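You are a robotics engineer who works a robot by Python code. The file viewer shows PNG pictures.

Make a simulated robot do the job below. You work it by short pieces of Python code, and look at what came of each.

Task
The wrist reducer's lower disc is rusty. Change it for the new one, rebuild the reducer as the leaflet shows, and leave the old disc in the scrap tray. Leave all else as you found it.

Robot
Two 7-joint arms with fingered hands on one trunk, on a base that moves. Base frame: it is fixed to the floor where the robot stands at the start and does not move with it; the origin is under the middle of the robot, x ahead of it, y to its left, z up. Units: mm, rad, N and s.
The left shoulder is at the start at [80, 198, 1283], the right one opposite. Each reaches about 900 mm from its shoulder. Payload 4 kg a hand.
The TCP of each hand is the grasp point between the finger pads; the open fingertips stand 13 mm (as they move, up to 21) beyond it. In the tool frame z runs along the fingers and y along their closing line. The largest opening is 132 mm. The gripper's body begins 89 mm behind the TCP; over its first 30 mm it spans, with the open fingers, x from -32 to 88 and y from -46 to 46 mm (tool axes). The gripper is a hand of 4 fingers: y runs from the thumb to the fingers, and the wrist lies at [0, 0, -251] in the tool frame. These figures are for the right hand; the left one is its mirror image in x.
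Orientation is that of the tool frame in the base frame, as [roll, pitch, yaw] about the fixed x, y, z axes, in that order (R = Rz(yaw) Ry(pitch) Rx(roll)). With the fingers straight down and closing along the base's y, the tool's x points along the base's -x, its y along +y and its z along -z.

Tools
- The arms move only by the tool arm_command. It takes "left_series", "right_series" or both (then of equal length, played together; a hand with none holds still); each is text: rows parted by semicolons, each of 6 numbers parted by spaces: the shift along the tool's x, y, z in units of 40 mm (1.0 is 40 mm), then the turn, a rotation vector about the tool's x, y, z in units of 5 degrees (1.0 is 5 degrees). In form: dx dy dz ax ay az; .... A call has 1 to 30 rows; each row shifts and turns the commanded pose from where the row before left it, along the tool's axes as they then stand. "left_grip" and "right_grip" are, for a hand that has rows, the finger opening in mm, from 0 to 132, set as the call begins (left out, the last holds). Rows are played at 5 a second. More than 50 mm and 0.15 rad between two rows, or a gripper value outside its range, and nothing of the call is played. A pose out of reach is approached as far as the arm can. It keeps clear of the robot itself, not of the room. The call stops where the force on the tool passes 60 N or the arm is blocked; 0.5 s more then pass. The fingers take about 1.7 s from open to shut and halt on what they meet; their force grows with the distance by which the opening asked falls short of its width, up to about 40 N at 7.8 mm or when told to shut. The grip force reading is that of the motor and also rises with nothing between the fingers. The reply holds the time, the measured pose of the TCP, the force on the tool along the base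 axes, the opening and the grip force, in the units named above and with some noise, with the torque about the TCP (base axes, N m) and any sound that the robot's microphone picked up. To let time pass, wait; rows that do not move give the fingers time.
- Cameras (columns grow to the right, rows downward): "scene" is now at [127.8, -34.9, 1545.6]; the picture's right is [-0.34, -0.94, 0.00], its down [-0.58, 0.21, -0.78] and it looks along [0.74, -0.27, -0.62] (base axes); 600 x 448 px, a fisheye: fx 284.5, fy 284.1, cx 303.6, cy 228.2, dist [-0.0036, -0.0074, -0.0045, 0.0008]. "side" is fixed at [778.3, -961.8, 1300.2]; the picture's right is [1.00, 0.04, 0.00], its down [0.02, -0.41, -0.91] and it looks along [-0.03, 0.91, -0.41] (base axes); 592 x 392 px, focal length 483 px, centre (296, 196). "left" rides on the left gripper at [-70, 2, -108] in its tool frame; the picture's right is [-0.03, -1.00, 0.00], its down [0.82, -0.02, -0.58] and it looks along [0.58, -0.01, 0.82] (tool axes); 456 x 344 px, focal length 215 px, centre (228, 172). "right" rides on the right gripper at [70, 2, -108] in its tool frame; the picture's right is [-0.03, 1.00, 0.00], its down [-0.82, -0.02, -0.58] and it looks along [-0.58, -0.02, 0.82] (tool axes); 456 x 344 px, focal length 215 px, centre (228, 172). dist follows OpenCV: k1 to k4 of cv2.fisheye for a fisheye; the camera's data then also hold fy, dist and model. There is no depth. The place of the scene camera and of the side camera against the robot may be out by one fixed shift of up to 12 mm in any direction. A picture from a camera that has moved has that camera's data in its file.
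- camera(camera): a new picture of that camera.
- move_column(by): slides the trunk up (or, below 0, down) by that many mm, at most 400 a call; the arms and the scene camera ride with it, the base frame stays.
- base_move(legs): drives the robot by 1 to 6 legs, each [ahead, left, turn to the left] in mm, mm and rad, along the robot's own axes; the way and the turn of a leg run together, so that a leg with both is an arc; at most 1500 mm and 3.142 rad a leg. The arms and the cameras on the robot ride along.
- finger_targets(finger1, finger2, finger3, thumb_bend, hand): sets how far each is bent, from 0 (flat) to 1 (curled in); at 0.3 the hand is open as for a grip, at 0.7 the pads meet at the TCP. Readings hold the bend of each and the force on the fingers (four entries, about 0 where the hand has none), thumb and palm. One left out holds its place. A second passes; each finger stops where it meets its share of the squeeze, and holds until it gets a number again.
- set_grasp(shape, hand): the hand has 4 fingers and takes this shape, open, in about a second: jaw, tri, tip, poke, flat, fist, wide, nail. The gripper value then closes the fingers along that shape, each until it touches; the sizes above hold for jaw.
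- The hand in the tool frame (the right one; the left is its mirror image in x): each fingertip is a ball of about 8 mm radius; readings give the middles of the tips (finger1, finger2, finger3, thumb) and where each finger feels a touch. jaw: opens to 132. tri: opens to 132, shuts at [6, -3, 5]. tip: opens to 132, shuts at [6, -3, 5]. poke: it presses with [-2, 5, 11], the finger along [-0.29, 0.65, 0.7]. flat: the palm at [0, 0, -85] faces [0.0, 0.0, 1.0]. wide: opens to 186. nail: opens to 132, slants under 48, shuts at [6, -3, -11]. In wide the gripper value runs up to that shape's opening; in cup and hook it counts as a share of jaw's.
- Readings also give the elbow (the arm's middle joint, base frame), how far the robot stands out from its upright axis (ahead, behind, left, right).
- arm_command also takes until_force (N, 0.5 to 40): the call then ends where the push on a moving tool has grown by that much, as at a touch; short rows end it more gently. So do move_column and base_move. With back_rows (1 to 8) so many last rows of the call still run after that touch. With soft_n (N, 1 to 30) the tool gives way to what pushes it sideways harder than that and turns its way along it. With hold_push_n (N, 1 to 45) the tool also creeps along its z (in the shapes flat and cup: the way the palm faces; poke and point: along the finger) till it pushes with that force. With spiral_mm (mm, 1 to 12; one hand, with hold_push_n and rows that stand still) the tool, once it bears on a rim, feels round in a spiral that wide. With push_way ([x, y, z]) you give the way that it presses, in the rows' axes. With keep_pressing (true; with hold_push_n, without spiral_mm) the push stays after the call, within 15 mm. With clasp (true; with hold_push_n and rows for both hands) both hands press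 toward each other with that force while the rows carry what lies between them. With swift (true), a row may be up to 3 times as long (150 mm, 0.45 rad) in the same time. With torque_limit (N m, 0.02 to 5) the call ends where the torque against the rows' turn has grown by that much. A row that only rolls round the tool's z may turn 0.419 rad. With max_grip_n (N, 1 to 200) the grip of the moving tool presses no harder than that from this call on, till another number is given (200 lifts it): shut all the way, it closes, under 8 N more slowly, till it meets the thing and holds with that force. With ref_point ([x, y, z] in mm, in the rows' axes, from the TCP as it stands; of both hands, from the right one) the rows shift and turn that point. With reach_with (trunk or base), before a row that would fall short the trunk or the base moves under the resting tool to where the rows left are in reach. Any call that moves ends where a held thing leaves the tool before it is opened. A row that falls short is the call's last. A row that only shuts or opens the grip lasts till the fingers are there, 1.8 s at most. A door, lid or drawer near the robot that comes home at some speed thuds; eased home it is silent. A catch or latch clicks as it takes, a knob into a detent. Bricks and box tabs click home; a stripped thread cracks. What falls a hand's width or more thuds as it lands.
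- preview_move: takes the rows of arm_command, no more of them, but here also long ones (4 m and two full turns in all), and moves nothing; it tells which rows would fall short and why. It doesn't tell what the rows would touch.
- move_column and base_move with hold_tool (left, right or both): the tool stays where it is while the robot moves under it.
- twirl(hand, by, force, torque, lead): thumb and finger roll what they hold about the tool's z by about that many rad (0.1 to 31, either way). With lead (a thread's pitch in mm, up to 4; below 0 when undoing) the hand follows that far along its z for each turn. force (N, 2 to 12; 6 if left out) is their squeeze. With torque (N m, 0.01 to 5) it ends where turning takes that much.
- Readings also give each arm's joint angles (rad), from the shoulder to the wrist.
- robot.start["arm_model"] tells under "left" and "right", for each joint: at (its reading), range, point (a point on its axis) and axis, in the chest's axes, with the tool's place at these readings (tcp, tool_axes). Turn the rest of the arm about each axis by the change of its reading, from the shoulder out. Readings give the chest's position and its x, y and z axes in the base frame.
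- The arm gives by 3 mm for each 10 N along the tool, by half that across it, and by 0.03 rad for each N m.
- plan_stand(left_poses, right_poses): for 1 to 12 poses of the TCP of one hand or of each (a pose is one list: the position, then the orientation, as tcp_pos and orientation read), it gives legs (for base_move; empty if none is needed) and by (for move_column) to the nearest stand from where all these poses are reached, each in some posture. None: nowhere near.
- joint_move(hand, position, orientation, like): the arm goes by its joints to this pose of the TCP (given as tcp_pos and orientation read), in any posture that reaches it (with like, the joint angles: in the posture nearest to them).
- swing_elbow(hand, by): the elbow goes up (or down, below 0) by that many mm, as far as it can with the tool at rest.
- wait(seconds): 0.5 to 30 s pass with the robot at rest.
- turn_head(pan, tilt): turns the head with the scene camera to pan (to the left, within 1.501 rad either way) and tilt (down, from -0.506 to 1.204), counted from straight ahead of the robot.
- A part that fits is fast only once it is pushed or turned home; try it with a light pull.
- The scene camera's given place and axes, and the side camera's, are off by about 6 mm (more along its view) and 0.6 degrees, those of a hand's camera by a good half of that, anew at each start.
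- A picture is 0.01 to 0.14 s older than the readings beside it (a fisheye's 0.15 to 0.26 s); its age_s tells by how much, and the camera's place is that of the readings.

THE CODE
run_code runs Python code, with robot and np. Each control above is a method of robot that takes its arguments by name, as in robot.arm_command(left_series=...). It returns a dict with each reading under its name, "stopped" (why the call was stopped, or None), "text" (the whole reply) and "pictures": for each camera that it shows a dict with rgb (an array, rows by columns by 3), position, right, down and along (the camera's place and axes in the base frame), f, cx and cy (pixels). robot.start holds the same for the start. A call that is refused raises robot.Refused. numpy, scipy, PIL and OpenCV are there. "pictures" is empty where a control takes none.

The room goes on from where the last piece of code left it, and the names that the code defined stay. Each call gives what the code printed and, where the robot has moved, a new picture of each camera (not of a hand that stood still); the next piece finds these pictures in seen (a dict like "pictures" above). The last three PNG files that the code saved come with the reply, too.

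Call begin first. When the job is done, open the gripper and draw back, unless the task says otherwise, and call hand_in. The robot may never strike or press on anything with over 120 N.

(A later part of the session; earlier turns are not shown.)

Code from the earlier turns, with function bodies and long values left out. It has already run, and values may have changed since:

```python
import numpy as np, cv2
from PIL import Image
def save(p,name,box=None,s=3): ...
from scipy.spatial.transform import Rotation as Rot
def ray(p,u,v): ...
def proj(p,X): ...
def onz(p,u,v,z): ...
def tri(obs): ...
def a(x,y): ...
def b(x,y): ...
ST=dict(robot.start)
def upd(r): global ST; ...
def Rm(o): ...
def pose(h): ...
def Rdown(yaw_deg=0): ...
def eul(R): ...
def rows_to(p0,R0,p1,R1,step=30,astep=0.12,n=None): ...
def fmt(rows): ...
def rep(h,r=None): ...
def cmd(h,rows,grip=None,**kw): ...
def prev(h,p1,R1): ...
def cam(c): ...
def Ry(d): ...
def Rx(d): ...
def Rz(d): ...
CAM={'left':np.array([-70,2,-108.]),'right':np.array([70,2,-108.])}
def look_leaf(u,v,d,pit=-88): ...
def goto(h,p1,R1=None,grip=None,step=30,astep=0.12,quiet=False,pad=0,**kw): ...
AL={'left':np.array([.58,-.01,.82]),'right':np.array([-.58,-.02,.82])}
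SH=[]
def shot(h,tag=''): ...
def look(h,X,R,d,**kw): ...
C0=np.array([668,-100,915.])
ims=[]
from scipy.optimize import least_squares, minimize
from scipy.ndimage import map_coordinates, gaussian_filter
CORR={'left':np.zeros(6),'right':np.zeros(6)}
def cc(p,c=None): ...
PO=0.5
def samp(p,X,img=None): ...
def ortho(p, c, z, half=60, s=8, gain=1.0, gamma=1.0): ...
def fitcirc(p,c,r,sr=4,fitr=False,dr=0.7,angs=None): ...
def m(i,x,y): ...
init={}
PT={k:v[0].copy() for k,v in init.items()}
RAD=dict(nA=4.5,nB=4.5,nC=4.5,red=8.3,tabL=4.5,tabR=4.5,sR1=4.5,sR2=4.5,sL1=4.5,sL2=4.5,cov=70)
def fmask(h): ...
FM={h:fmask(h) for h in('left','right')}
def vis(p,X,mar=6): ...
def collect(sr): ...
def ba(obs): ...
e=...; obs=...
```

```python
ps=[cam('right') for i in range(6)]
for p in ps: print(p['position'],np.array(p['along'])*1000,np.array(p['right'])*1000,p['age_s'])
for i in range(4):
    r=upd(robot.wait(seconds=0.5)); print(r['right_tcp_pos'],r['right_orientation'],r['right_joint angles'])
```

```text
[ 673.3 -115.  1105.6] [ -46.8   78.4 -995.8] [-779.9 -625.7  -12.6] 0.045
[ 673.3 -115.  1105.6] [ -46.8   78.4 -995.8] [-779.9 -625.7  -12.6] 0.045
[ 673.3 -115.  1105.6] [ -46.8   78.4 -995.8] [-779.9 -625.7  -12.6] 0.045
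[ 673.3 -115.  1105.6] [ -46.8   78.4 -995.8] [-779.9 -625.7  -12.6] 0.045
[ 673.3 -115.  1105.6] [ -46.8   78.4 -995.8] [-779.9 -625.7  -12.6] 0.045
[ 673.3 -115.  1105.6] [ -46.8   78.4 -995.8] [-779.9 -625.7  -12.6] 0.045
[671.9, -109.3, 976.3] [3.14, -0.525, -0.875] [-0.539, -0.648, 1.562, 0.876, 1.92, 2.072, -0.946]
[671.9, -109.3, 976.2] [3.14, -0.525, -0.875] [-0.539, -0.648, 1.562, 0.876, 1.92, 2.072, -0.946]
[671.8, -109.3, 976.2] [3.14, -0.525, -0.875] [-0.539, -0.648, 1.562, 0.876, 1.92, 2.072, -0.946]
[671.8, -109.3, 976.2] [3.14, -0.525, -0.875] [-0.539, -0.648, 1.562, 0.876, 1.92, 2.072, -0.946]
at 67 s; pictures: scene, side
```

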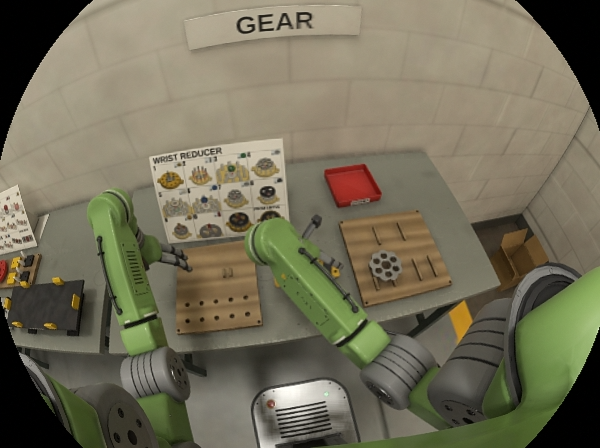

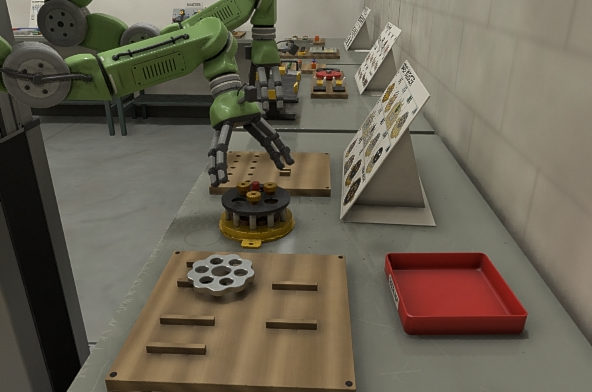

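```python
def shot(h,tag='',w=0.5):
    if w: upd(robot.wait(seconds=w))
    p=cam(h); p=dict(p); p['h']=h; p['tcp'],p['R']=pose(h); p['tag']=tag; SH.append(p); return p
n0=len(SH);ims=[]
goto('right',[660,-120,1000],Rdown(40))
for q,R in [([620,-100,1030],Rdown(0)),([600,-200,1030],Rdown(0)),([620,-60,970],Rdown(0)),([640,-140,970],Rdown(0)),([620,-330,950],Rdown(0)),([640,-331,940],Ry(30)@Rdown(0)),([700,-350,1000],Ry(20)@Rdown(0)),([720,-400,940],Rdown(0))]:
    goto('right',q,R);ims.append(shot('right')['rgb'])
save(np.vstack([np.hstack(ims[i:i+2]) for i in (0,2)]),'a.png',None,1.6)
save(np.vstack([np.hstack(ims[i:i+2]) for i in (4,6)]),'b.png',None,1.6)
```

```text
right p [ 660.6 -120.   999.1] eul [-179.68    0.06 -140.15] F [0.0, 0.3, 1.1] M [-0.01, 0.0, 0.03] w 131.9 gf 0.1 stop None t 70.4
right p [ 619.4 -100.7 1029.3] eul [179.97  -0.11 179.62] F [-0.2, 0.8, 0.0] M [0.03, 0.01, -0.05] w 131.9 gf 0.0 stop None t 72.0
right p [ 600.9 -200.8 1031.2] eul [ 179.85    0.34 -179.62] F [-0.8, -0.4, 0.2] M [0.02, 0.02, -0.03] w 131.9 gf 0.2 stop None t 73.6
right p [619.  -57.8 968.1] eul [179.79  -0.11 179.85] F [-0.1, 1.3, -0.9] M [0.05, -0.01, 0.0] w 131.9 gf 0.0 stop None t 75.9
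right p [ 641.6 -141.7  970.5] eul [-179.91    0.11  179.85] F [0.8, 0.7, -0.2] M [-0.04, -0.01, -0.01] w 131.9 gf 0.1 stop None t 77.5
right p [ 620.1 -330.9  950.7] eul [ 179.79    0.   -179.97] F [-0.3, -0.1, -0.2] M [-0.01, 0.01, -0.01] w 131.9 gf 0.1 stop None t 79.9
right p [ 639.1 -332.7  939.4] eul [179.91 -29.68 179.79] F [-0.1, -0.1, 0.4] M [0.0, 0.01, 0.01] w 131.9 gf 0.0 stop None t 81.9
right p [ 699.3 -350.6  999.9] eul [-179.74  -20.   -179.79] F [-0.1, -0.5, 0.4] M [-0.01, -0.01, 0.03] w 131.9 gf 0.1 stop None t 83.6
right p [ 720.4 -400.8  939.7] eul [179.79  -0.34 179.79] F [-0.7, -0.3, 0.2] M [0.01, -0.02, 0.0] w 131.9 gf 0.0 stop None t 85.1
at 86 s; pictures: scene, right, side, a.png, b.png
```

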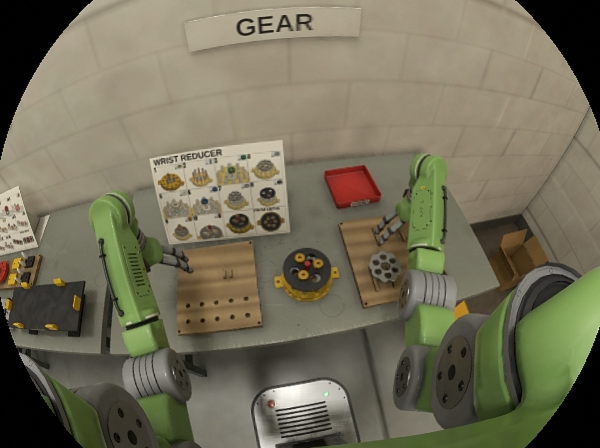

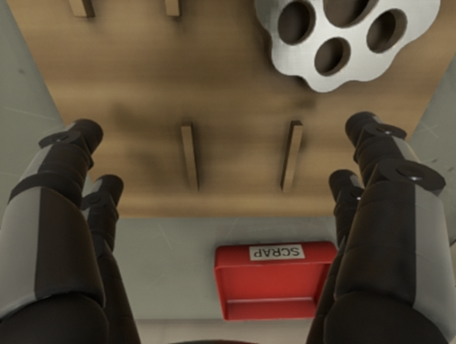

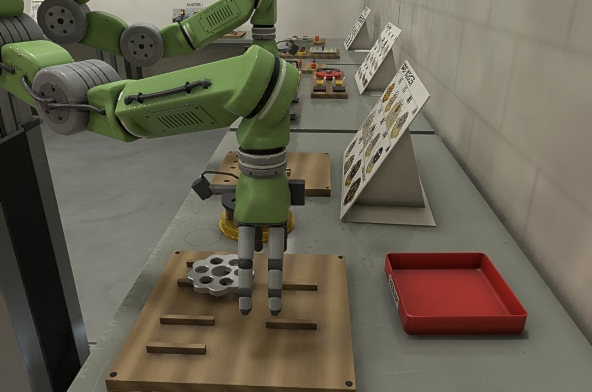

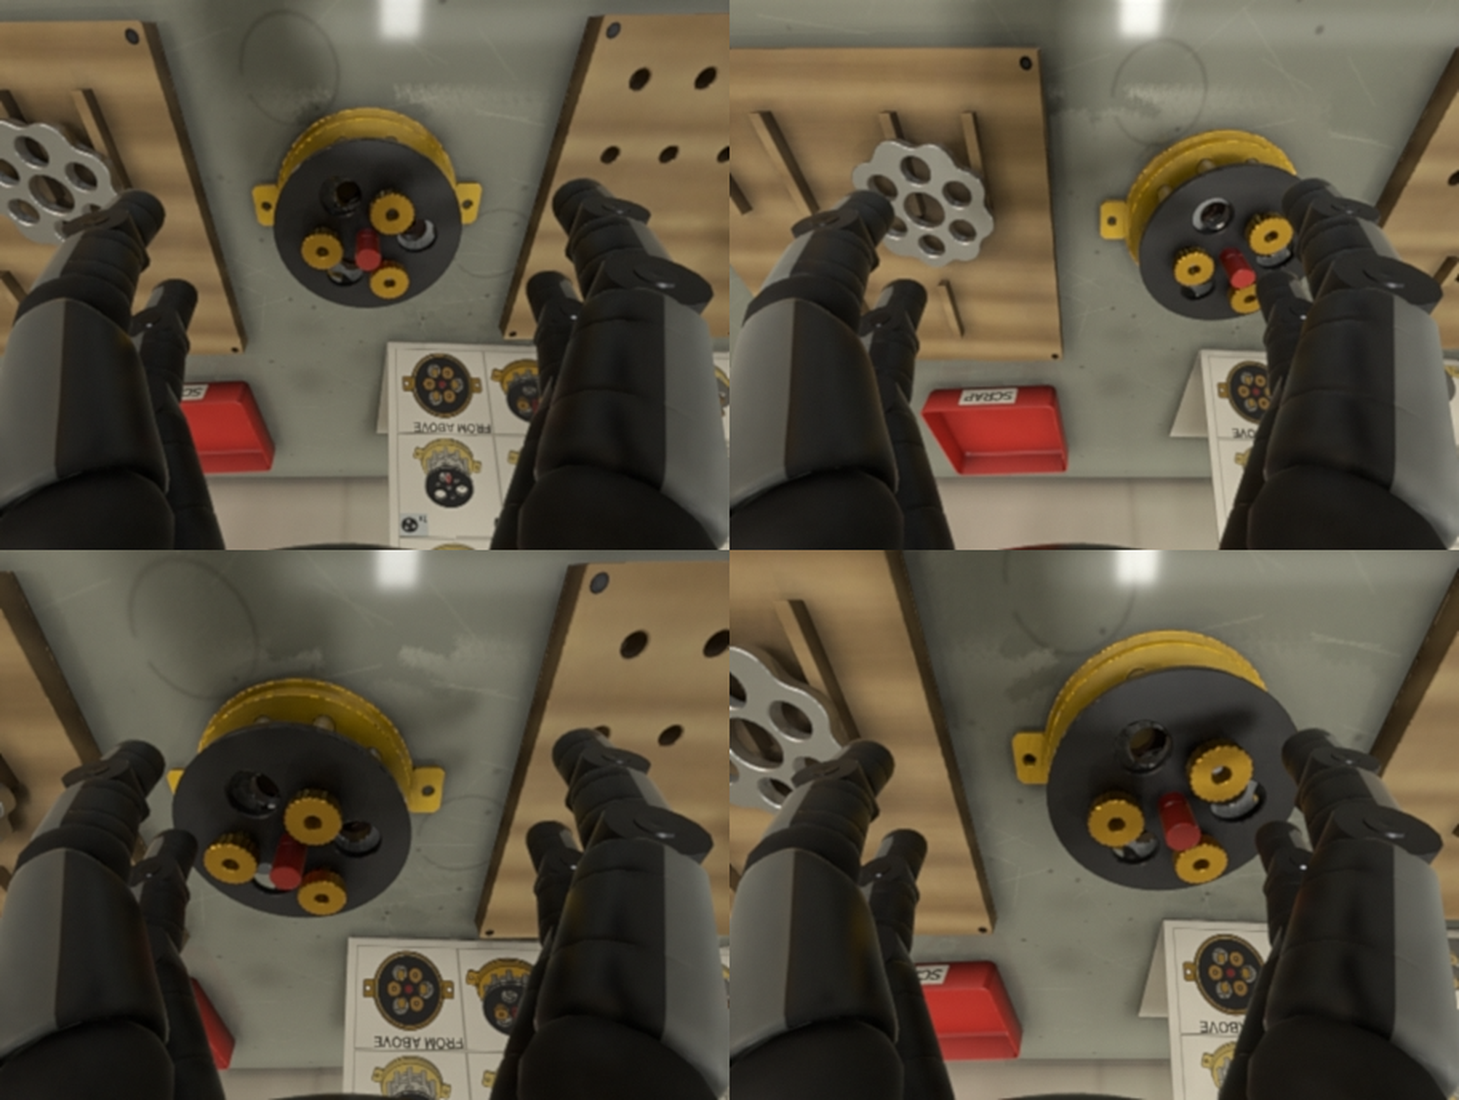

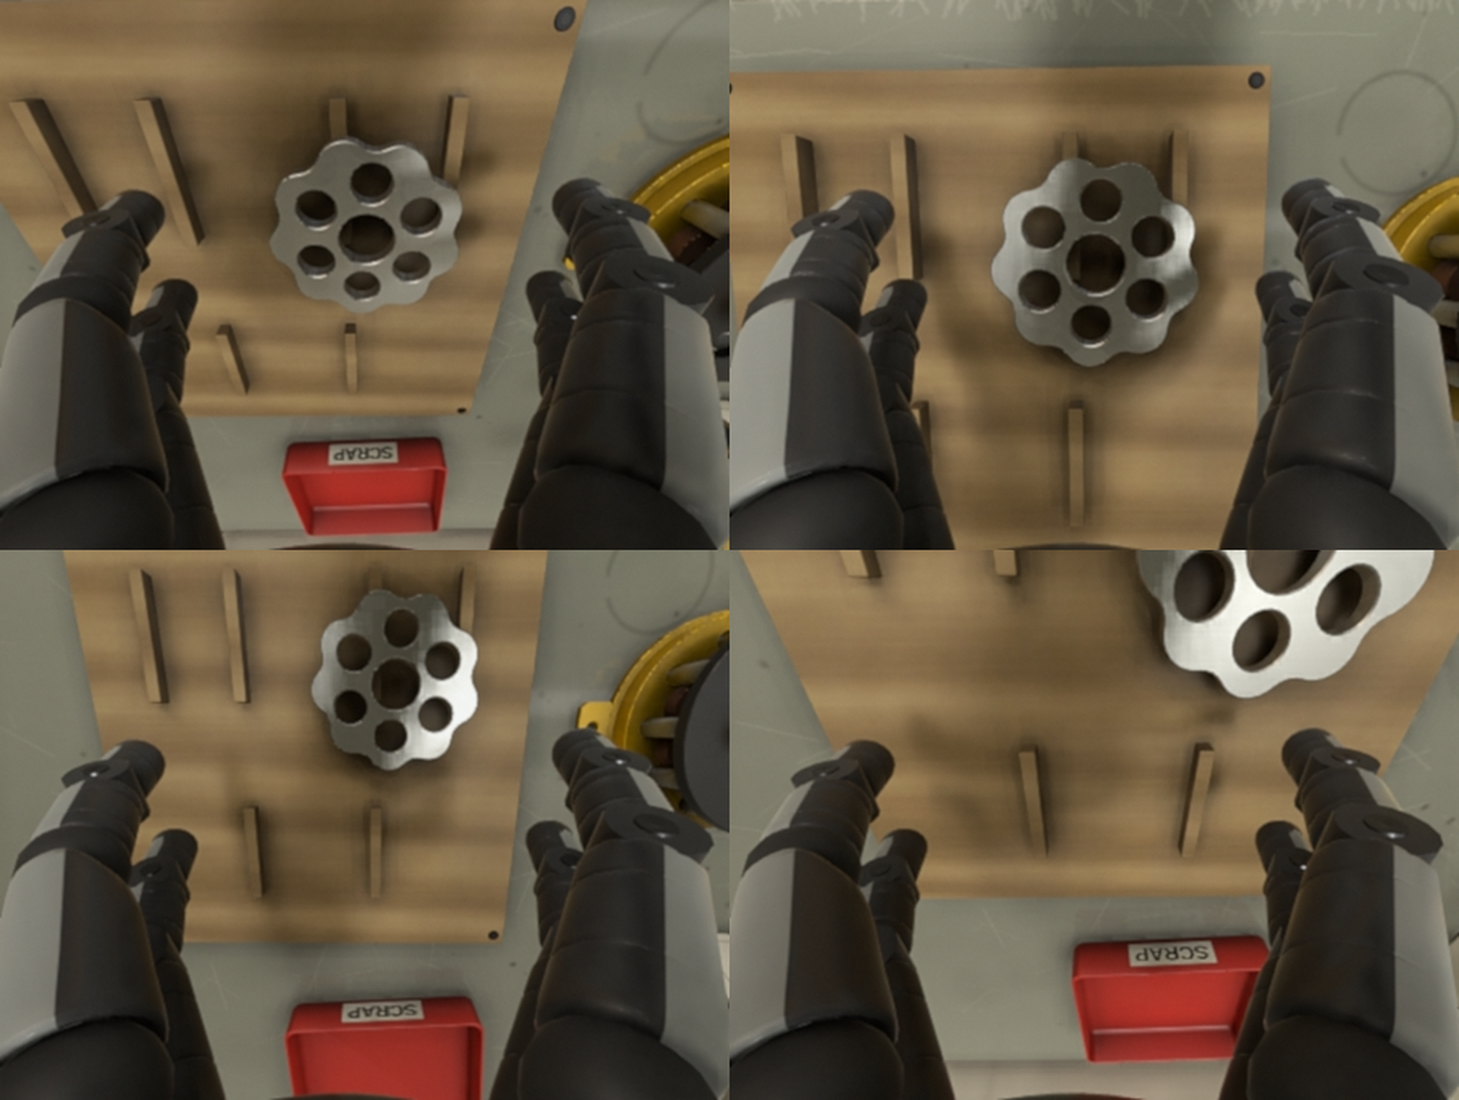

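```python
ims=[]
goto('right',[650,-420,1000],Rdown(0))
for q,R in [([690,130,1000],Ry(-25)@Rdown(0)),([690,110,930],Ry(-30)@Rdown(0)),([680,0,1030],Ry(-30)@Rdown(0)),([670,-100,1050],Ry(-30)@Rdown(0)),([700,-70,980],Ry(-10)@Rdown(0)),([660,-150,985],Ry(-30)@Rdown(0))]:
    goto('left',q,R);ims.append(shot('left')['rgb'])
save(np.vstack([np.hstack(ims[i:i+2]) for i in (0,2,4)]),'a.png',None,1.5)
```

```text
right p [ 651.4 -419.3 1000.3] eul [180.02   0.17 179.97] F [-0.2, 0.0, -0.4] M [0.03, 0.0, -0.03] w 131.9 gf 0.0 stop None t 86.7
left p [690.2 130.3 999.4] eul [ 179.91   25.21 -179.79] F [0.0, 0.4, -0.1] M [0.04, -0.01, 0.02] w 131.7 gf 0.1 stop None t 88.6
left p [687.6 110.3 930.1] eul [179.74  29.85 179.97] F [0.0, 0.3, 0.5] M [-0.02, -0.01, 0.01] w 131.7 gf 0.2 stop None t 90.0
left p [ 681.3   -0.1 1029.2] eul [179.74  29.85 179.97] F [0.5, -0.8, -0.4] M [0.0, -0.02, 0.04] w 131.7 gf 0.1 stop None t 92.1
left p [ 669.2  -99.1 1050.3] eul [-179.56   30.42 -179.74] F [0.2, 0.5, 0.5] M [0.01, 0.0, 0.01] w 131.7 gf 0.1 stop None t 93.9
left p [699.7 -70.8 980.7] eul [-179.79   10.14 -179.97] F [0.2, 0.3, 0.0] M [0.02, -0.01, 0.01] w 131.7 gf 0.0 stop None t 95.5
left p [ 659.1 -149.5  985.1] eul [179.91  29.74 179.79] F [-0.4, 0.0, -0.3] M [0.02, 0.0, 0.0] w 131.7 gf 0.1 stop None t 97.2
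at 98 s; pictures: scene, right, left, side, a.png
```

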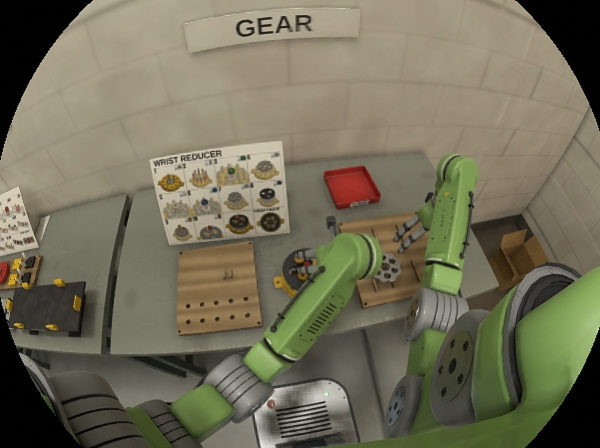

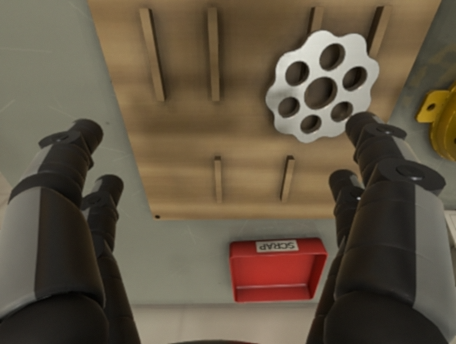

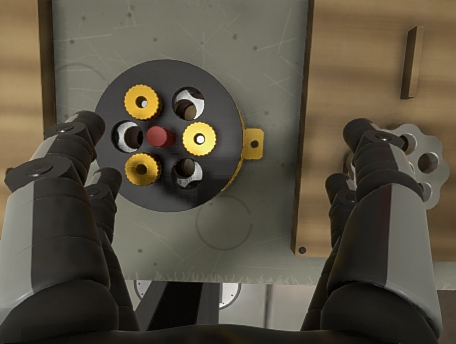

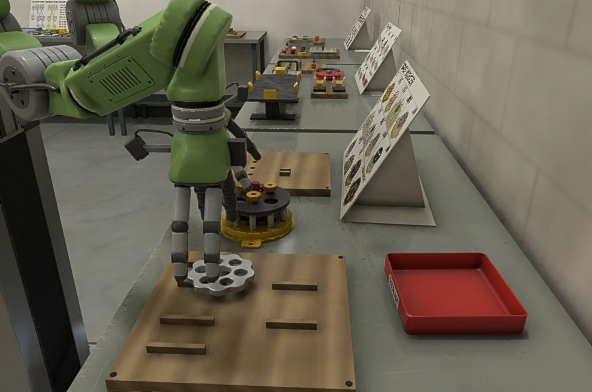

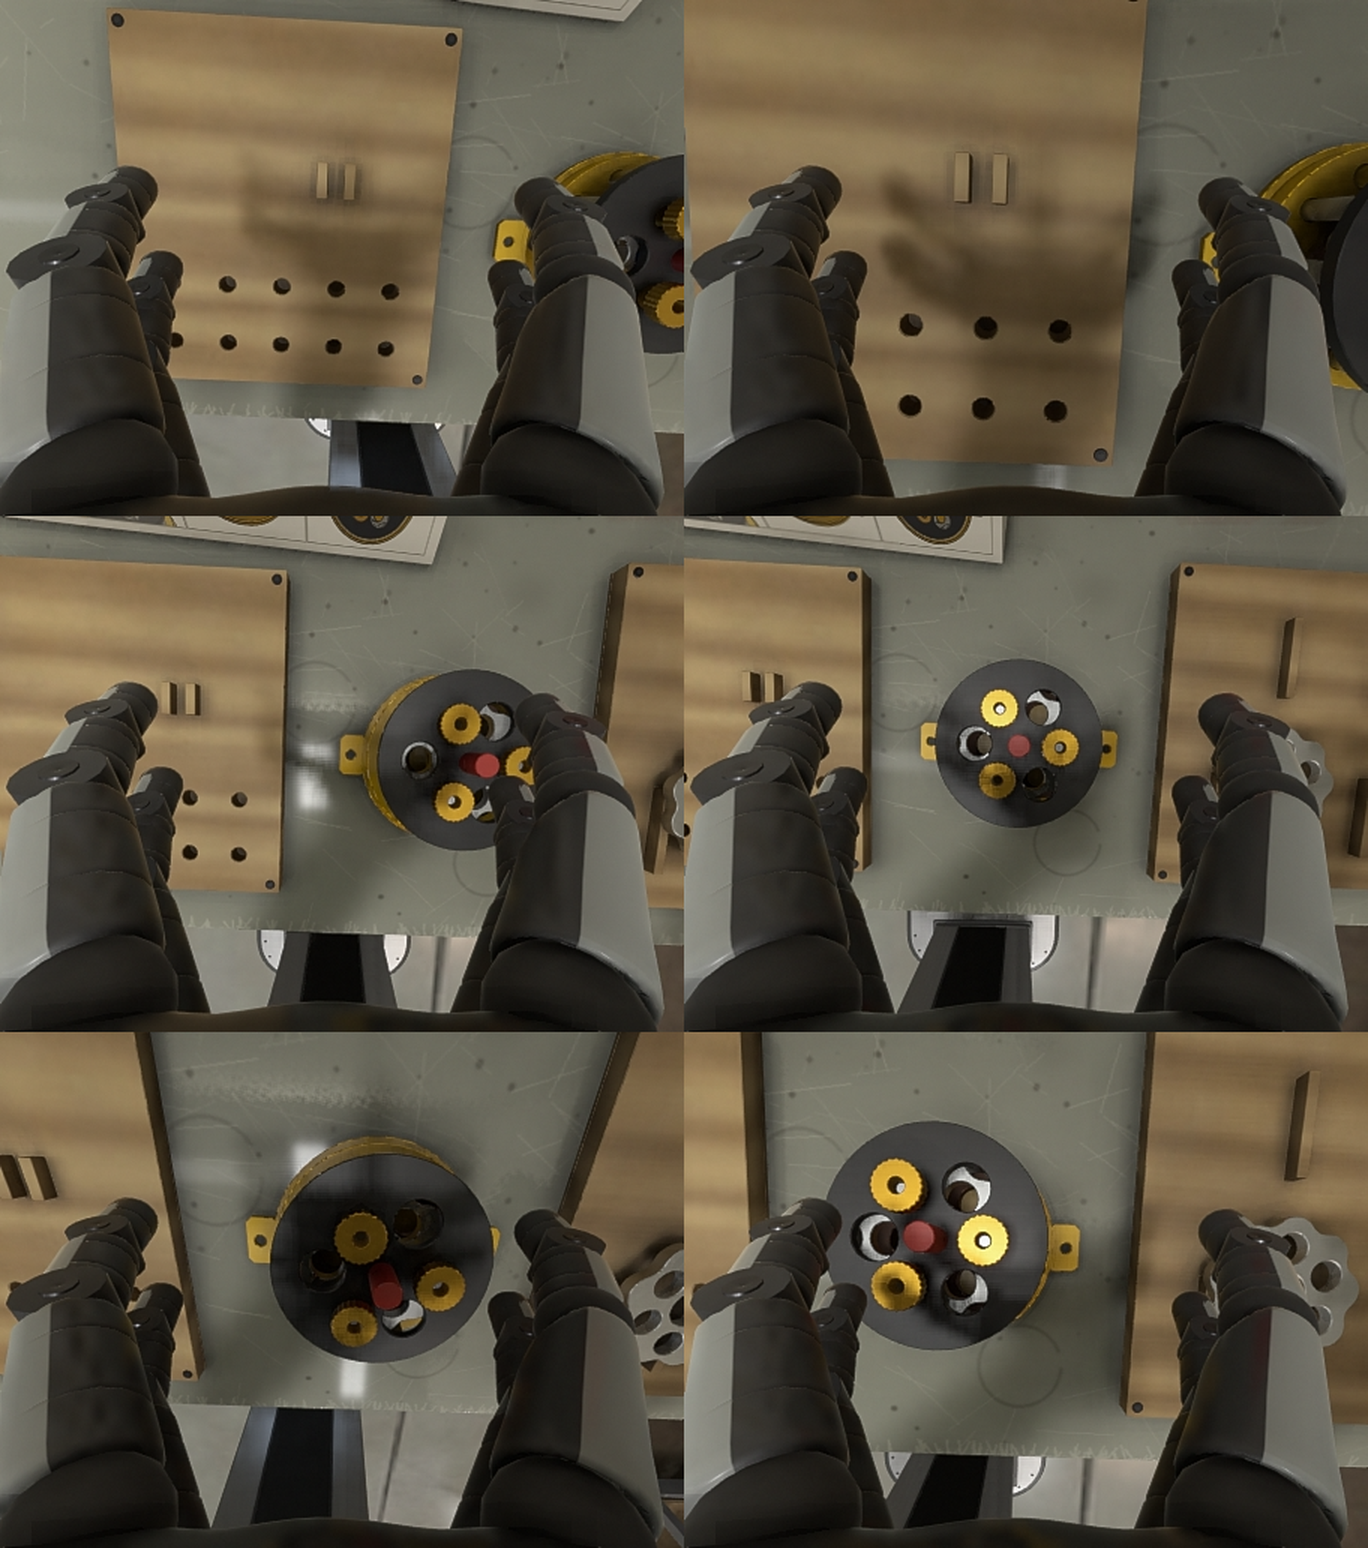

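```python
goto('left',[660,100,1020],Ry(-20)@Rdown())
obs16=obs
PT={k:v[0].copy() for k,v in init.items()};PT['sR1']=np.array([548,-245,868.5]);PT['cov']=np.array([673.8,-98.5,911.])
CORR={'left':np.array([3.5,0,0,0,0,0.]),'right':np.array([2.5,-1,0,0,0,0.])}
def ba(obs,sp=0.4,sa=2.0,spx=0.35):
    ks=list(PT);ids=sorted({o[0] for o in obs});nk=len(ks)
    by={i:([ks.index(o[1]) for o in obs if o[0]==i],np.array([o[2] for o in obs if o[0]==i])) for i in ids}
    def f(x):
        cs={'left':x[:6],'right':x[6:12]};X=x[12:12+3*nk].reshape(-1,3);E=x[12+3*nk:].reshape(-1,6)
        out=[]
        for n,i in enumerate(ids):
            out.append((proj(cc(SH[i],cs[SH[i]['h']]+E[n]),X[by[i][0]])-by[i][1]).ravel()/spx)
        return np.r_[np.concatenate(out),x[:12]/np.array([3,3,3,6,6,6]*2),(E/np.array([sp]*3+[sa]*3)).ravel()]
    x0=np.r_[CORR['left'],CORR['right'],np.concatenate([PT[k] for k in ks]),np.zeros(6*len(ids))]
    res=least_squares(f,x0,loss='soft_l1',f_scale=1.5,max_nfev=25)
    x=res.x;CORR['left']=x[:6];CORR['right']=x[6:12]
    for j,k in enumerate(ks):PT[k]=x[12+3*j:15+3*j]
    e=res.fun[:2*len(obs)].reshape(-1,2)*spx;print('median err',np.median(np.linalg.norm(e,axis=1)),len(e));print(CORR)
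    return e,dict(zip(ids,x[12+3*nk:].reshape(-1,6)))
e,E=ba(obs16)
RAD=dict(nA=4.3,nB=4.3,nC=4.3,red=8.2,tabL=4.4,tabR=4.4,sR1=4.2,sR2=4.2,sL1=4.2,sL2=4.2,cov=62.)
def collect(sr,ids):
    obs=[]
    for i in ids:
        p=SH[i]
        for k,X in PT.items():
            if not vis(p,X): continue
            if k.startswith('tab'):
                o=cc(p)['position'];t=(914-o[2])/(X[2]-o[2]);q=o+(X-o)*t
                if np.linalg.norm(q[:2]-PT['cov'][:2])<68: continue
            c,r,s=fitcirc(p,X,RAD[k],sr=sr,fitr=True)
            obs.append((i,k,proj(cc(p),c)[0],r,s))
    return obs
for sr in (3,1.5):
    obs=collect(sr,range(len(SH)));e,E=ba(obs)
    for k in PT: RAD[k]=float(np.median([o[3] for o in obs if o[1]==k]))
for k in PT:print(k,PT[k],round(RAD[k],2))
for i in E:print(i,SH[i]['h'],E[i])
```

```text
left p [ 660.9   98.2 1019.7] eul [179.85  20.05 179.79] F [-0.7, 0.1, -0.4] M [0.0, -0.02, 0.01] w 131.7 gf 0.1 stop None t 100.0
median err 0.20376031769415098 120
{'left': array([ 2.78, -0.49, -0.39, -6.65, -0.46, -3.07]), 'right': array([ 2.13, -0.75,  1.6 , -0.86,  0.58,  2.19])}
median err 0.21889607355933036 193
{'left': array([ 2.68, -0.1 ,  4.04, -5.58, -0.98, -2.79]), 'right': array([ 2.2 , -0.93,  5.7 , -1.33,  0.45,  1.54])}
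median err 0.20126900271645437 192
{'left': array([ 2.67, -0.09,  3.7 , -5.6 , -0.72, -2.64]), 'right': array([ 2.25, -0.61,  5.57, -1.14, -0.14,  1.98])}
nA [ 673.71 -128.64  934.72] 4.15
nB [647.73 -81.56 934.8 ] 4.14
nC [701.43 -82.55 934.82] 4.16
red [674.26 -97.56 945.3 ] 8.08
tabL [675.81 -11.35 858.61] 4.23
tabR [ 672.34 -183.73  858.71] 4.26
sR1 [ 550.51 -241.74  871.3 ] 4.23
sL1 [556.49  59.14 871.7 ] 4.14
sL2 [820.37  54.18 871.3 ] 4.06
sR2 [ 834.58 -247.31  871.4 ] 3.39
cov [673.75 -98.02 913.7 ] 62.66
0 left [ 0.09 -0.11 -0.06  0.42 -0.9  -0.59]
1 left [-0.05  1.28  0.11 -2.23 -0.81  1.46]
2 left [-0.02 -0.3   0.03  0.62  0.05 -1.81]
3 left [ 0.58 -0.79  0.22  2.15  1.42  0.71]
4 left [ 0.34 -0.33 -0.17  1.95  1.08 -0.31]
5 left [-0.35 -0.35  0.08  0.07 -2.21  0.78]
6 left [-0.27  0.37 -0.34 -0.97 -0.07 -0.34]
7 left [-0.03 -0.06 -0.61 -0.35  1.44  0.43]
8 right [-0.25  0.94 -0.16 -1.88  0.31  0.77]
9 right [ 0.51 -0.35  0.28  1.01  0.15 -0.33]
10 right [ 0.2   0.29 -0.5  -0.98  0.03  0.91]
11 right [-0.05 -0.68  0.4   1.59  0.65  1.  ]
12 right [ 0.32  0.08  0.09 -0.76  0.65 -0.93]
13 right [-0.47 -0.73 -0.07  1.39 -1.22  0.65]
14 right [ 0.01  0.37 -0.14 -1.4   0.58  0.04]
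15 right [-0.63 -0.19  0.29  0.12 -2.13  0.34]
16 right [-0.08  0.02 -0.12 -0.09  0.07 -1.07]
17 right [-0.1   0.06 -0.11 -0.44 -0.73 -0.67]
18 right [ 0.09 -0.24 -0.09  1.61  0.71 -1.17]
19 right [ 0.39  0.52 -0.13 -0.66  1.8   0.41]
20 right [-0.08 -0.06  0.18  0.62 -0.59 -0.47]
21 right [ 0.15 -0.16 -0.16  1.17  1.05  0.05]
22 right [-0.07  0.2   0.35 -1.4  -1.73  0.64]
24 left [ 0.17  0.07 -0.13 -0.59  1.46 -0.09]
25 left [-0.06 -0.02  0.03  0.2  -0.35  0.17]
26 left [-0.06 -0.21  0.21  1.05 -0.48  0.32]
27 left [-0.44  0.06  0.03 -0.35 -0.13 -0.09]
28 left [ 0.04  0.25  0.05 -1.08 -0.46 -0.33]
29 left [ 0.17  1.02  0.5  -1.28 -0.14 -0.7 ]
at 100 s; pictures: scene, left, side
```

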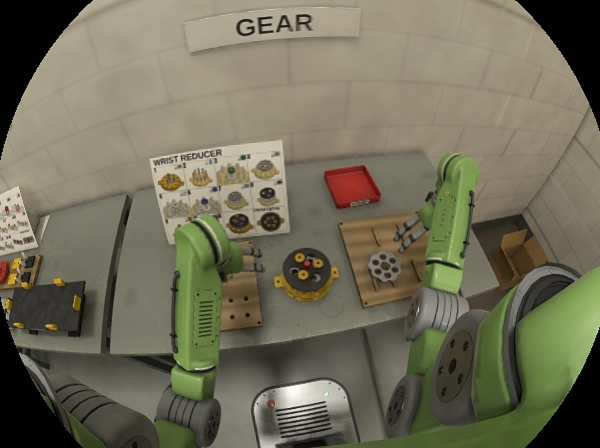

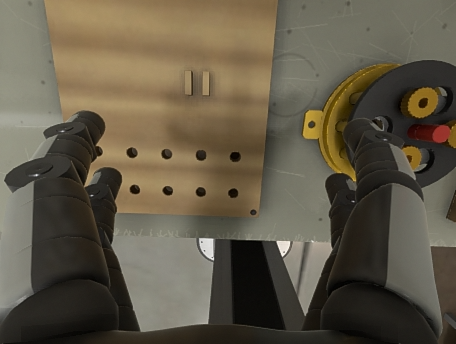

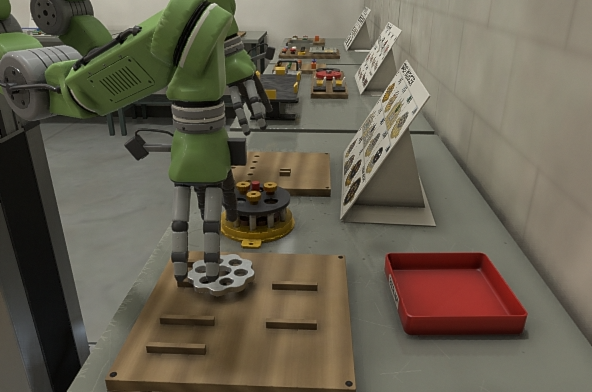

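```python
CEN=np.array([674.2,-97.6])
goto('left',[674,90,1000],Rdown(90))
print(ST['left_joint angles'])
R=Rz(90)@Ry(42)@Rdown()
t=np.array([674.2,-97.6,895])-R@AL['left']*215-R@CAM['left'];print(t,t+R@CAM['left'])
prev('left',t,R)
goto('left',t+[0,0,40],R)
goto('left',t+[0,0,10],R,until_force=8)
p=shot('left');save(p,'a.png',(128,92,328,252),6)
```

```text
left p [ 673.9   90.8 1001.8] eul [-179.97   -0.06  -89.73] F [-0.3, 0.0, 0.4] M [-0.01, -0.02, 0.02] w 131.7 gf 0.1 stop None t 103.4
[-0.262, -0.265, 1.19, 1.072, 2.035, 2.655, -0.843]
[674.05 -11.25 909.16] [672.05 113.04 942.58]
left hand would fall short: row 6, 7, 8 (row 6: joint 5 at its end (1 is at the shoulder); short by 4.0 mm and 0.017 rad; another posture of the arm reaches the last pose; with reach_with the robot looks for a place from which the rows are in reach)
left fingertips at the last pose, as now bent (base frame): [[599.0, 0.0, 892.0], [599.0, -27.0, 916.0], [747.0, -27.0, 916.0], [747.0, 0.0, 892.0]]
left p [674.3  10.4 957.6] eul [-179.79  -33.12  -90.24] F [-0.5, 0.3, 0.0] M [-0.01, 0.01, -0.02] w 131.7 gf 0.1 stop None t 105.4
!! SHORT [ 0.25 21.65  8.44] 8.885272477995612 
left p [674.2   8.2 952.6] eul [-179.97  -34.03  -90.24] F [-0.3, -0.1, 0.0] M [0.01, 0.01, 0.01] w 131.7 gf 0.0 stop None t 106.2
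!! SHORT [ 0.15 19.45 33.44] 7.969380914159827
at 107 s; pictures: scene, left, side, a.png
```

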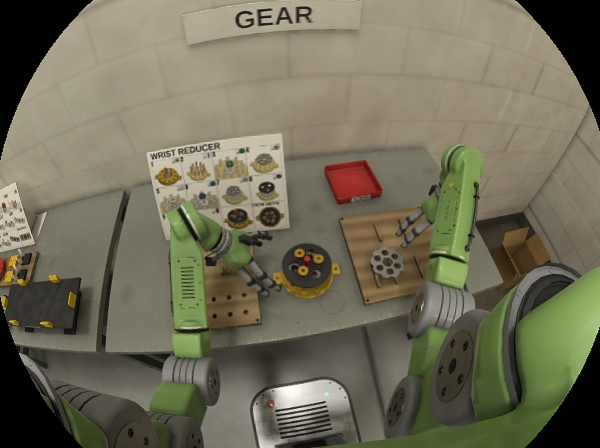

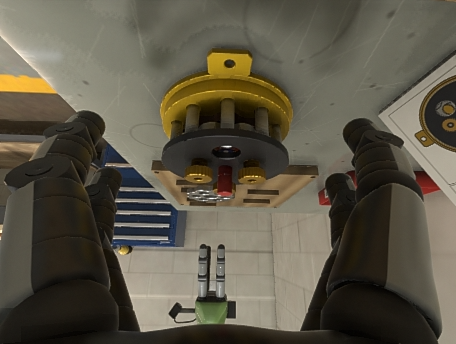

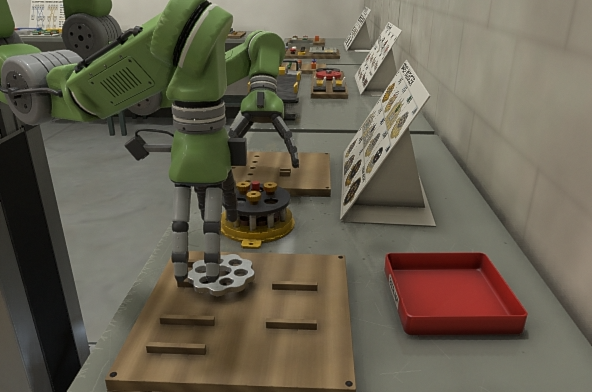

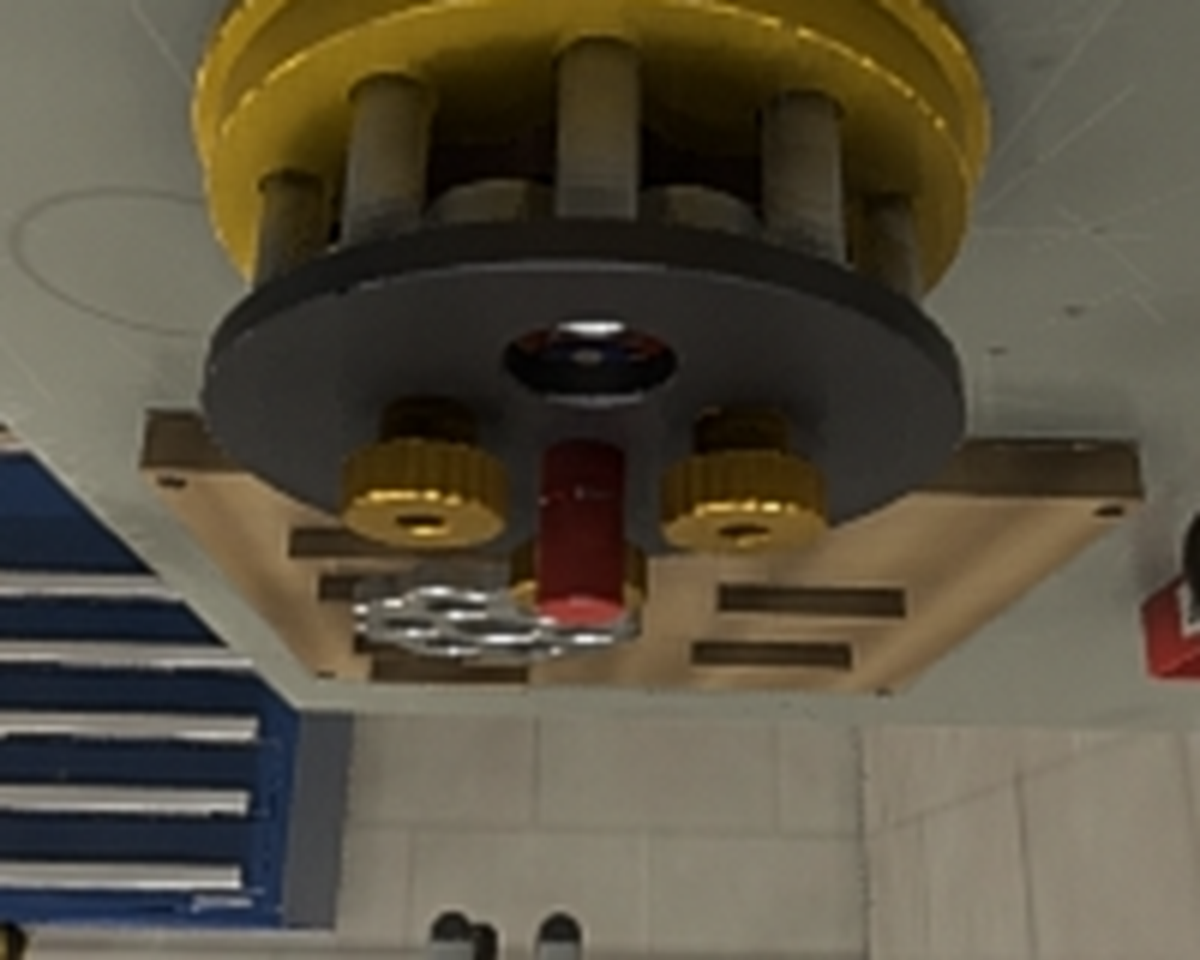

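```python
def elev(p,c,half=50,zr=(850,960),s=8,gain=1.0,gamma=1.0,grid=True,az=None):
    q=cc(p);d=np.array([c[0],c[1],0])-np.r_[q['position'][:2],0];d/=np.linalg.norm(d)
    if az is not None: d=np.array([np.cos(np.radians(az)),np.sin(np.radians(az)),0])
    rt=np.cross(d,[0,0,1])
    n=int(2*half*s);mz=int((zr[1]-zr[0])*s)
    g=(np.arange(n)+.5)/s-half;zz=zr[1]-(np.arange(mz)+.5)/s
    X=np.array([c[0],c[1],0])+np.tile(g,mz)[:,None]*rt+np.repeat(zz,n)[:,None]*np.array([0,0,1])
    uv=(proj(q,X)-PO).astype(np.float32).reshape(mz,n,2)
    im=cv2.remap(q['rgb'],uv[...,0],uv[...,1],cv2.INTER_CUBIC)
    im=(np.clip((im/255.*gain),0,1)**gamma*255).astype(np.uint8)
    if grid:
        for z in range(int(np.ceil(zr[0]/5))*5,int(zr[1]),5):
            y=int((zr[1]-z)*s);cv2.line(im,(0,y),(14 if z%10 else 24,y),(0,255,255),1);cv2.circle(im,(n//2,y),1,(0,255,255),-1)
            if z%10==0:cv2.putText(im,str(z),(26,y+4),0,0.45,(0,255,255),1)
        for x in range(-int(half/5)*5,int(half)+1,5):
            u=int((x+half)*s);cv2.line(im,(u,mz-1),(u,mz-(8 if x%10 else 16)),(0,255,255),1)
            if x%10==0:cv2.putText(im,str(x),(u-10,mz-20),0,0.4,(0,255,255),1)
    return im
def grid(im,c,half,s,step=10):
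    im=im.copy();n=im.shape[0]
    for k in range(-int(half/step)*step,int(half)+1,step):
        u=int((half-k)*s)
        cv2.putText(im,str(k),(2,u+4),0,0.4,(0,255,255),1);cv2.putText(im,str(k),(u-8,n-4),0,0.4,(0,255,255),1)
        for j in range(-int(half/step)*step,int(half)+1,step):
            cv2.circle(im,(u,int((half-j)*s)),1,(0,255,255),-1)
    return im
def sv(im,name): Image.fromarray(im).save(name)
sv(np.hstack([elev(p,PT['nB'][:2],30,gamma=.6),elev(p,CEN,30,gamma=.6),elev(p,CEN+[0,55],30,gamma=.6)]),'a.png')
sv(np.hstack([grid(ortho(SH[21],[643,-329],893,70,5),0,70,5),grid(ortho(SH[20],[643,-329],893,70,5),0,70,5)]),'b.png')
sv(elev(SH[5],[643,-329],80,(850,920),gamma=.7),'c.png')
```

```text
at 107 s; pictures: a.png, b.png, c.png
```

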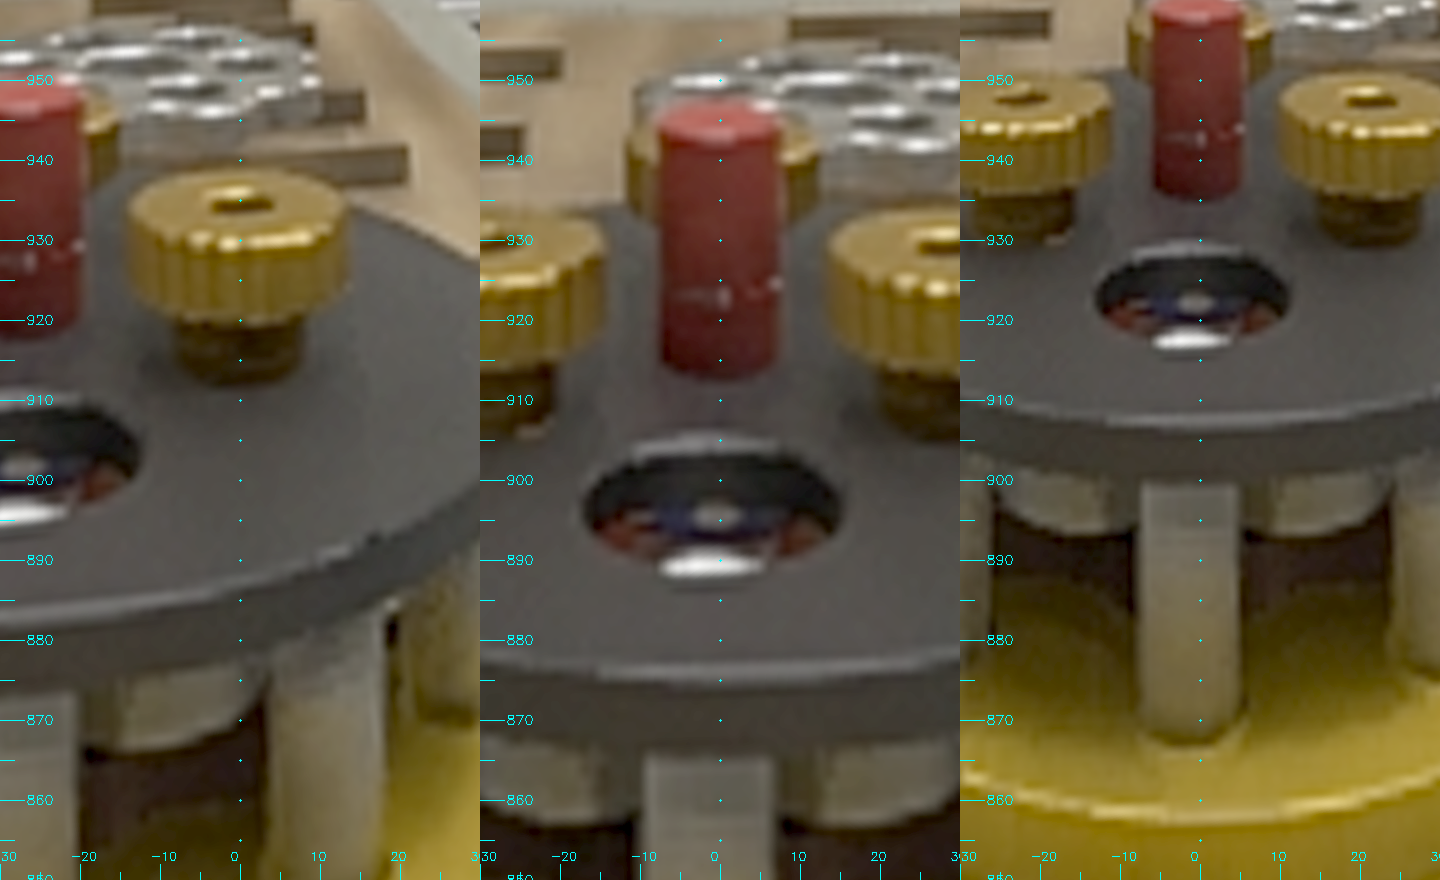

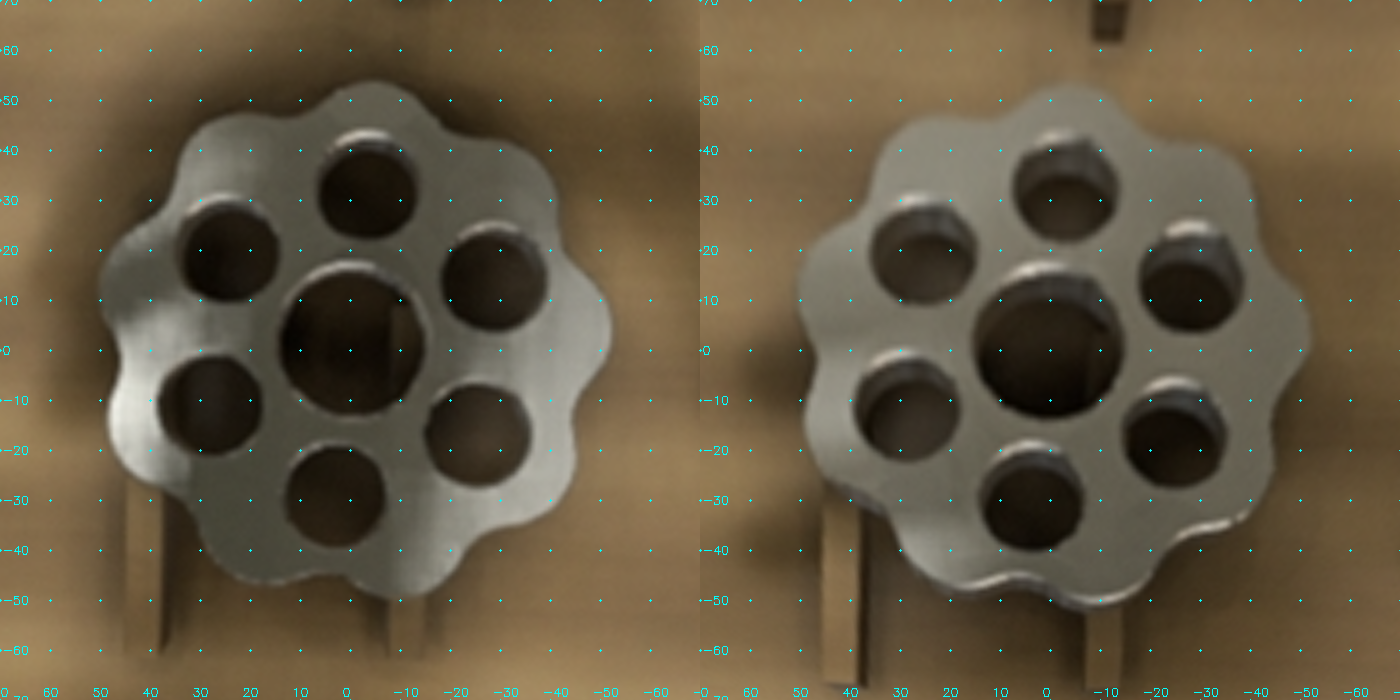

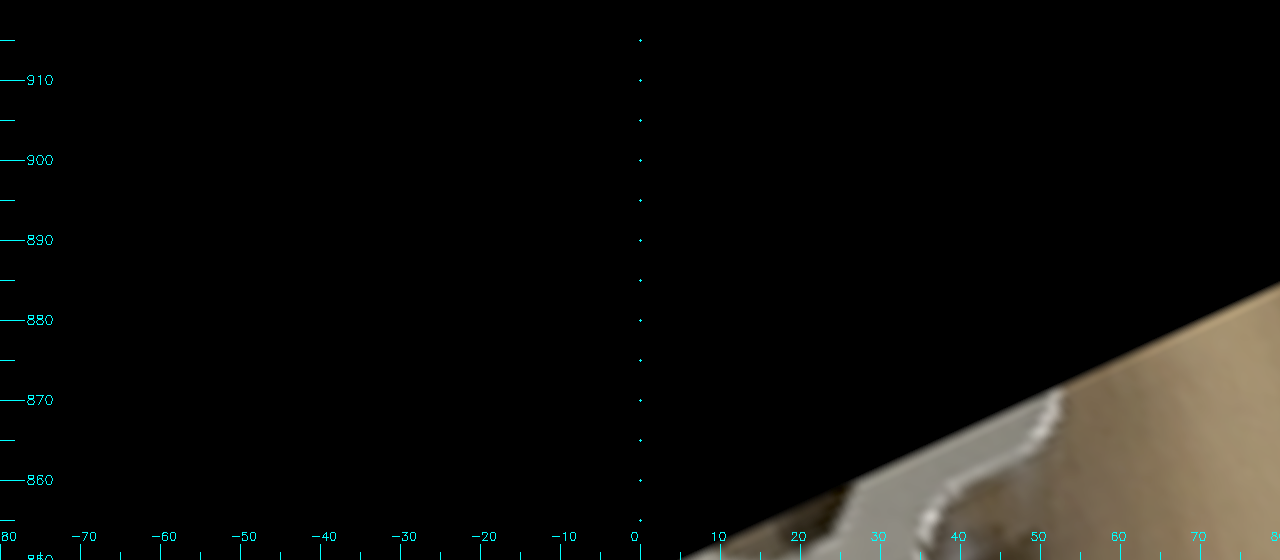

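```python
goto('left',[674,50,975],Rz(90)@Ry(30)@Rdown())
goto('right',[674,-100,1010],Rdown(0))
ims=[]
def tips(h='right'): return np.array(ST[h+'_fingertips'])
def grip(h,g,n=1,**kw):
    r=cmd(h,[np.zeros(6)]*n,g,**kw);return r
for sh in ('tip','nail','tri'):
    upd(robot.set_grasp(shape=sh,hand='right'))
    for g in (100,60,45,30,16,0):
        grip('right',g,max_grip_n=5);print(sh,g,ST['right_width'],tips().tolist(),ST['right_bend'])
        if g==30: ims+= [np.hstack([cam('left')['rgb'][::-1,::-1],cam('right')['rgb']])]
save(np.vstack(ims),'a.png',None,1.5)
```

```text
left p [673.9  50.1 975.1] eul [179.97 -30.54 -89.61] F [0.0, 0.4, -0.9] M [0.02, 0.03, -0.03] w 131.7 gf 0.0 stop None t 107.5
right p [ 674.3  -98.3 1010.6] eul [-179.91   -0.06  179.91] F [0.0, -0.7, -0.2] M [0.01, -0.02, 0.01] w 131.9 gf 0.0 stop None t 110.2
tip 100 98.7 [[18.6, 58.3, 6.1], [-17.8, 58.7, 6.5], [-19.2, -58.3, 6.3], [18.0, -58.2, 6.2]] [0.4, 0.4, 0.4, 0.41]
tip 60 59.1 [[18.3, 38.6, 4.8], [-18.4, 38.8, 5.7], [-18.2, -37.8, 4.9], [18.4, -37.9, 6.0]] [0.52, 0.52, 0.52, 0.52]
tip 45 46.4 [[17.2, 30.8, 4.9], [-18.7, 31.0, 5.5], [-17.8, -31.6, 5.4], [17.6, -30.9, 4.9]] [0.56, 0.56, 0.56, 0.56]
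tip 30 28.3 [[18.0, 22.4, 4.8], [-17.5, 21.9, 4.6], [-17.9, -21.4, 5.0], [18.3, -21.2, 4.9]] [0.62, 0.62, 0.62, 0.62]
tip 16 15.1 [[18.1, 13.8, 5.2], [-18.2, 14.0, 5.1], [-17.5, -13.7, 4.6], [18.1, -14.8, 4.6]] [0.66, 0.66, 0.66, 0.65]
tip 0 0.2 [[18.7, 6.0, 6.5], [-17.5, 6.2, 5.7], [-17.9, -6.2, 6.7], [18.5, -6.5, 6.1]] [0.71, 0.7, 0.7, 0.7]
nail 100 97.5 [[17.8, 54.9, 5.8], [-18.0, 55.8, 6.0], [-17.8, -54.6, 6.2], [18.0, -56.5, 6.2]] [0.41, 0.42, 0.42, 0.4]
nail 60 59.6 [[17.9, 36.4, -3.1], [-17.8, 36.4, -3.0], [-18.3, -36.1, -3.0], [18.2, -37.9, -2.2]] [0.54, 0.54, 0.54, 0.4]
nail 45 42.6 [[18.0, 28.2, -10.8], [-17.8, 29.4, -10.9], [-18.5, -29.9, -10.3], [17.4, -31.0, -10.3]] [0.62, 0.62, 0.62, 0.44]
nail 30 29.5 [[17.7, 20.8, -10.7], [-17.7, 21.0, -11.5], [-18.7, -21.6, -11.2], [17.5, -23.1, -11.1]] [0.67, 0.67, 0.67, 0.5]
nail 16 15.8 [[17.6, 14.5, -11.3], [-18.3, 15.7, -11.4], [-18.4, -16.2, -10.8], [17.7, -14.9, -10.8]] [0.71, 0.71, 0.71, 0.55]
nail 0 0.4 [[18.7, 4.1, -10.8], [-18.2, 5.9, -10.1], [-17.7, -6.0, -9.8], [18.6, -7.8, -11.0]] [0.76, 0.75, 0.75, 0.86]
tri 100 99.4 [[18.1, 56.7, 5.2], [-17.7, 57.6, 4.8], [-18.5, -56.2, 5.3], [17.8, -58.9, 6.6]] [0.4, 0.4, 0.4, 0.39]
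tri 60 59.5 [[17.6, 39.1, 5.2], [-17.3, 36.4, 5.4], [-18.1, -36.7, 5.0], [18.7, -38.0, 5.4]] [0.52, 0.52, 0.52, 0.52]
tri 45 43.0 [[18.6, 29.8, 5.4], [-18.2, 29.5, 4.9], [-18.1, -29.5, 5.2], [17.9, -31.4, 5.9]] [0.56, 0.57, 0.57, 0.57]
tri 30 29.0 [[17.9, 22.4, 4.2], [-18.2, 21.8, 4.8], [-17.8, -22.2, 5.2], [17.7, -20.7, 5.2]] [0.62, 0.62, 0.62, 0.61]
tri 16 16.7 [[17.8, 15.4, 5.1], [-17.7, 14.9, 5.9], [-19.0, -14.9, 5.1], [17.9, -14.6, 4.9]] [0.66, 0.66, 0.66, 0.65]
tri 0 0.0 [[18.3, 6.0, 6.0], [-18.3, 6.0, 5.2], [-18.8, -6.1, 4.4], [18.6, -6.2, 5.8]] [0.71, 0.71, 0.71, 0.7]
at 137 s; pictures: scene, right, left, side, a.png
```

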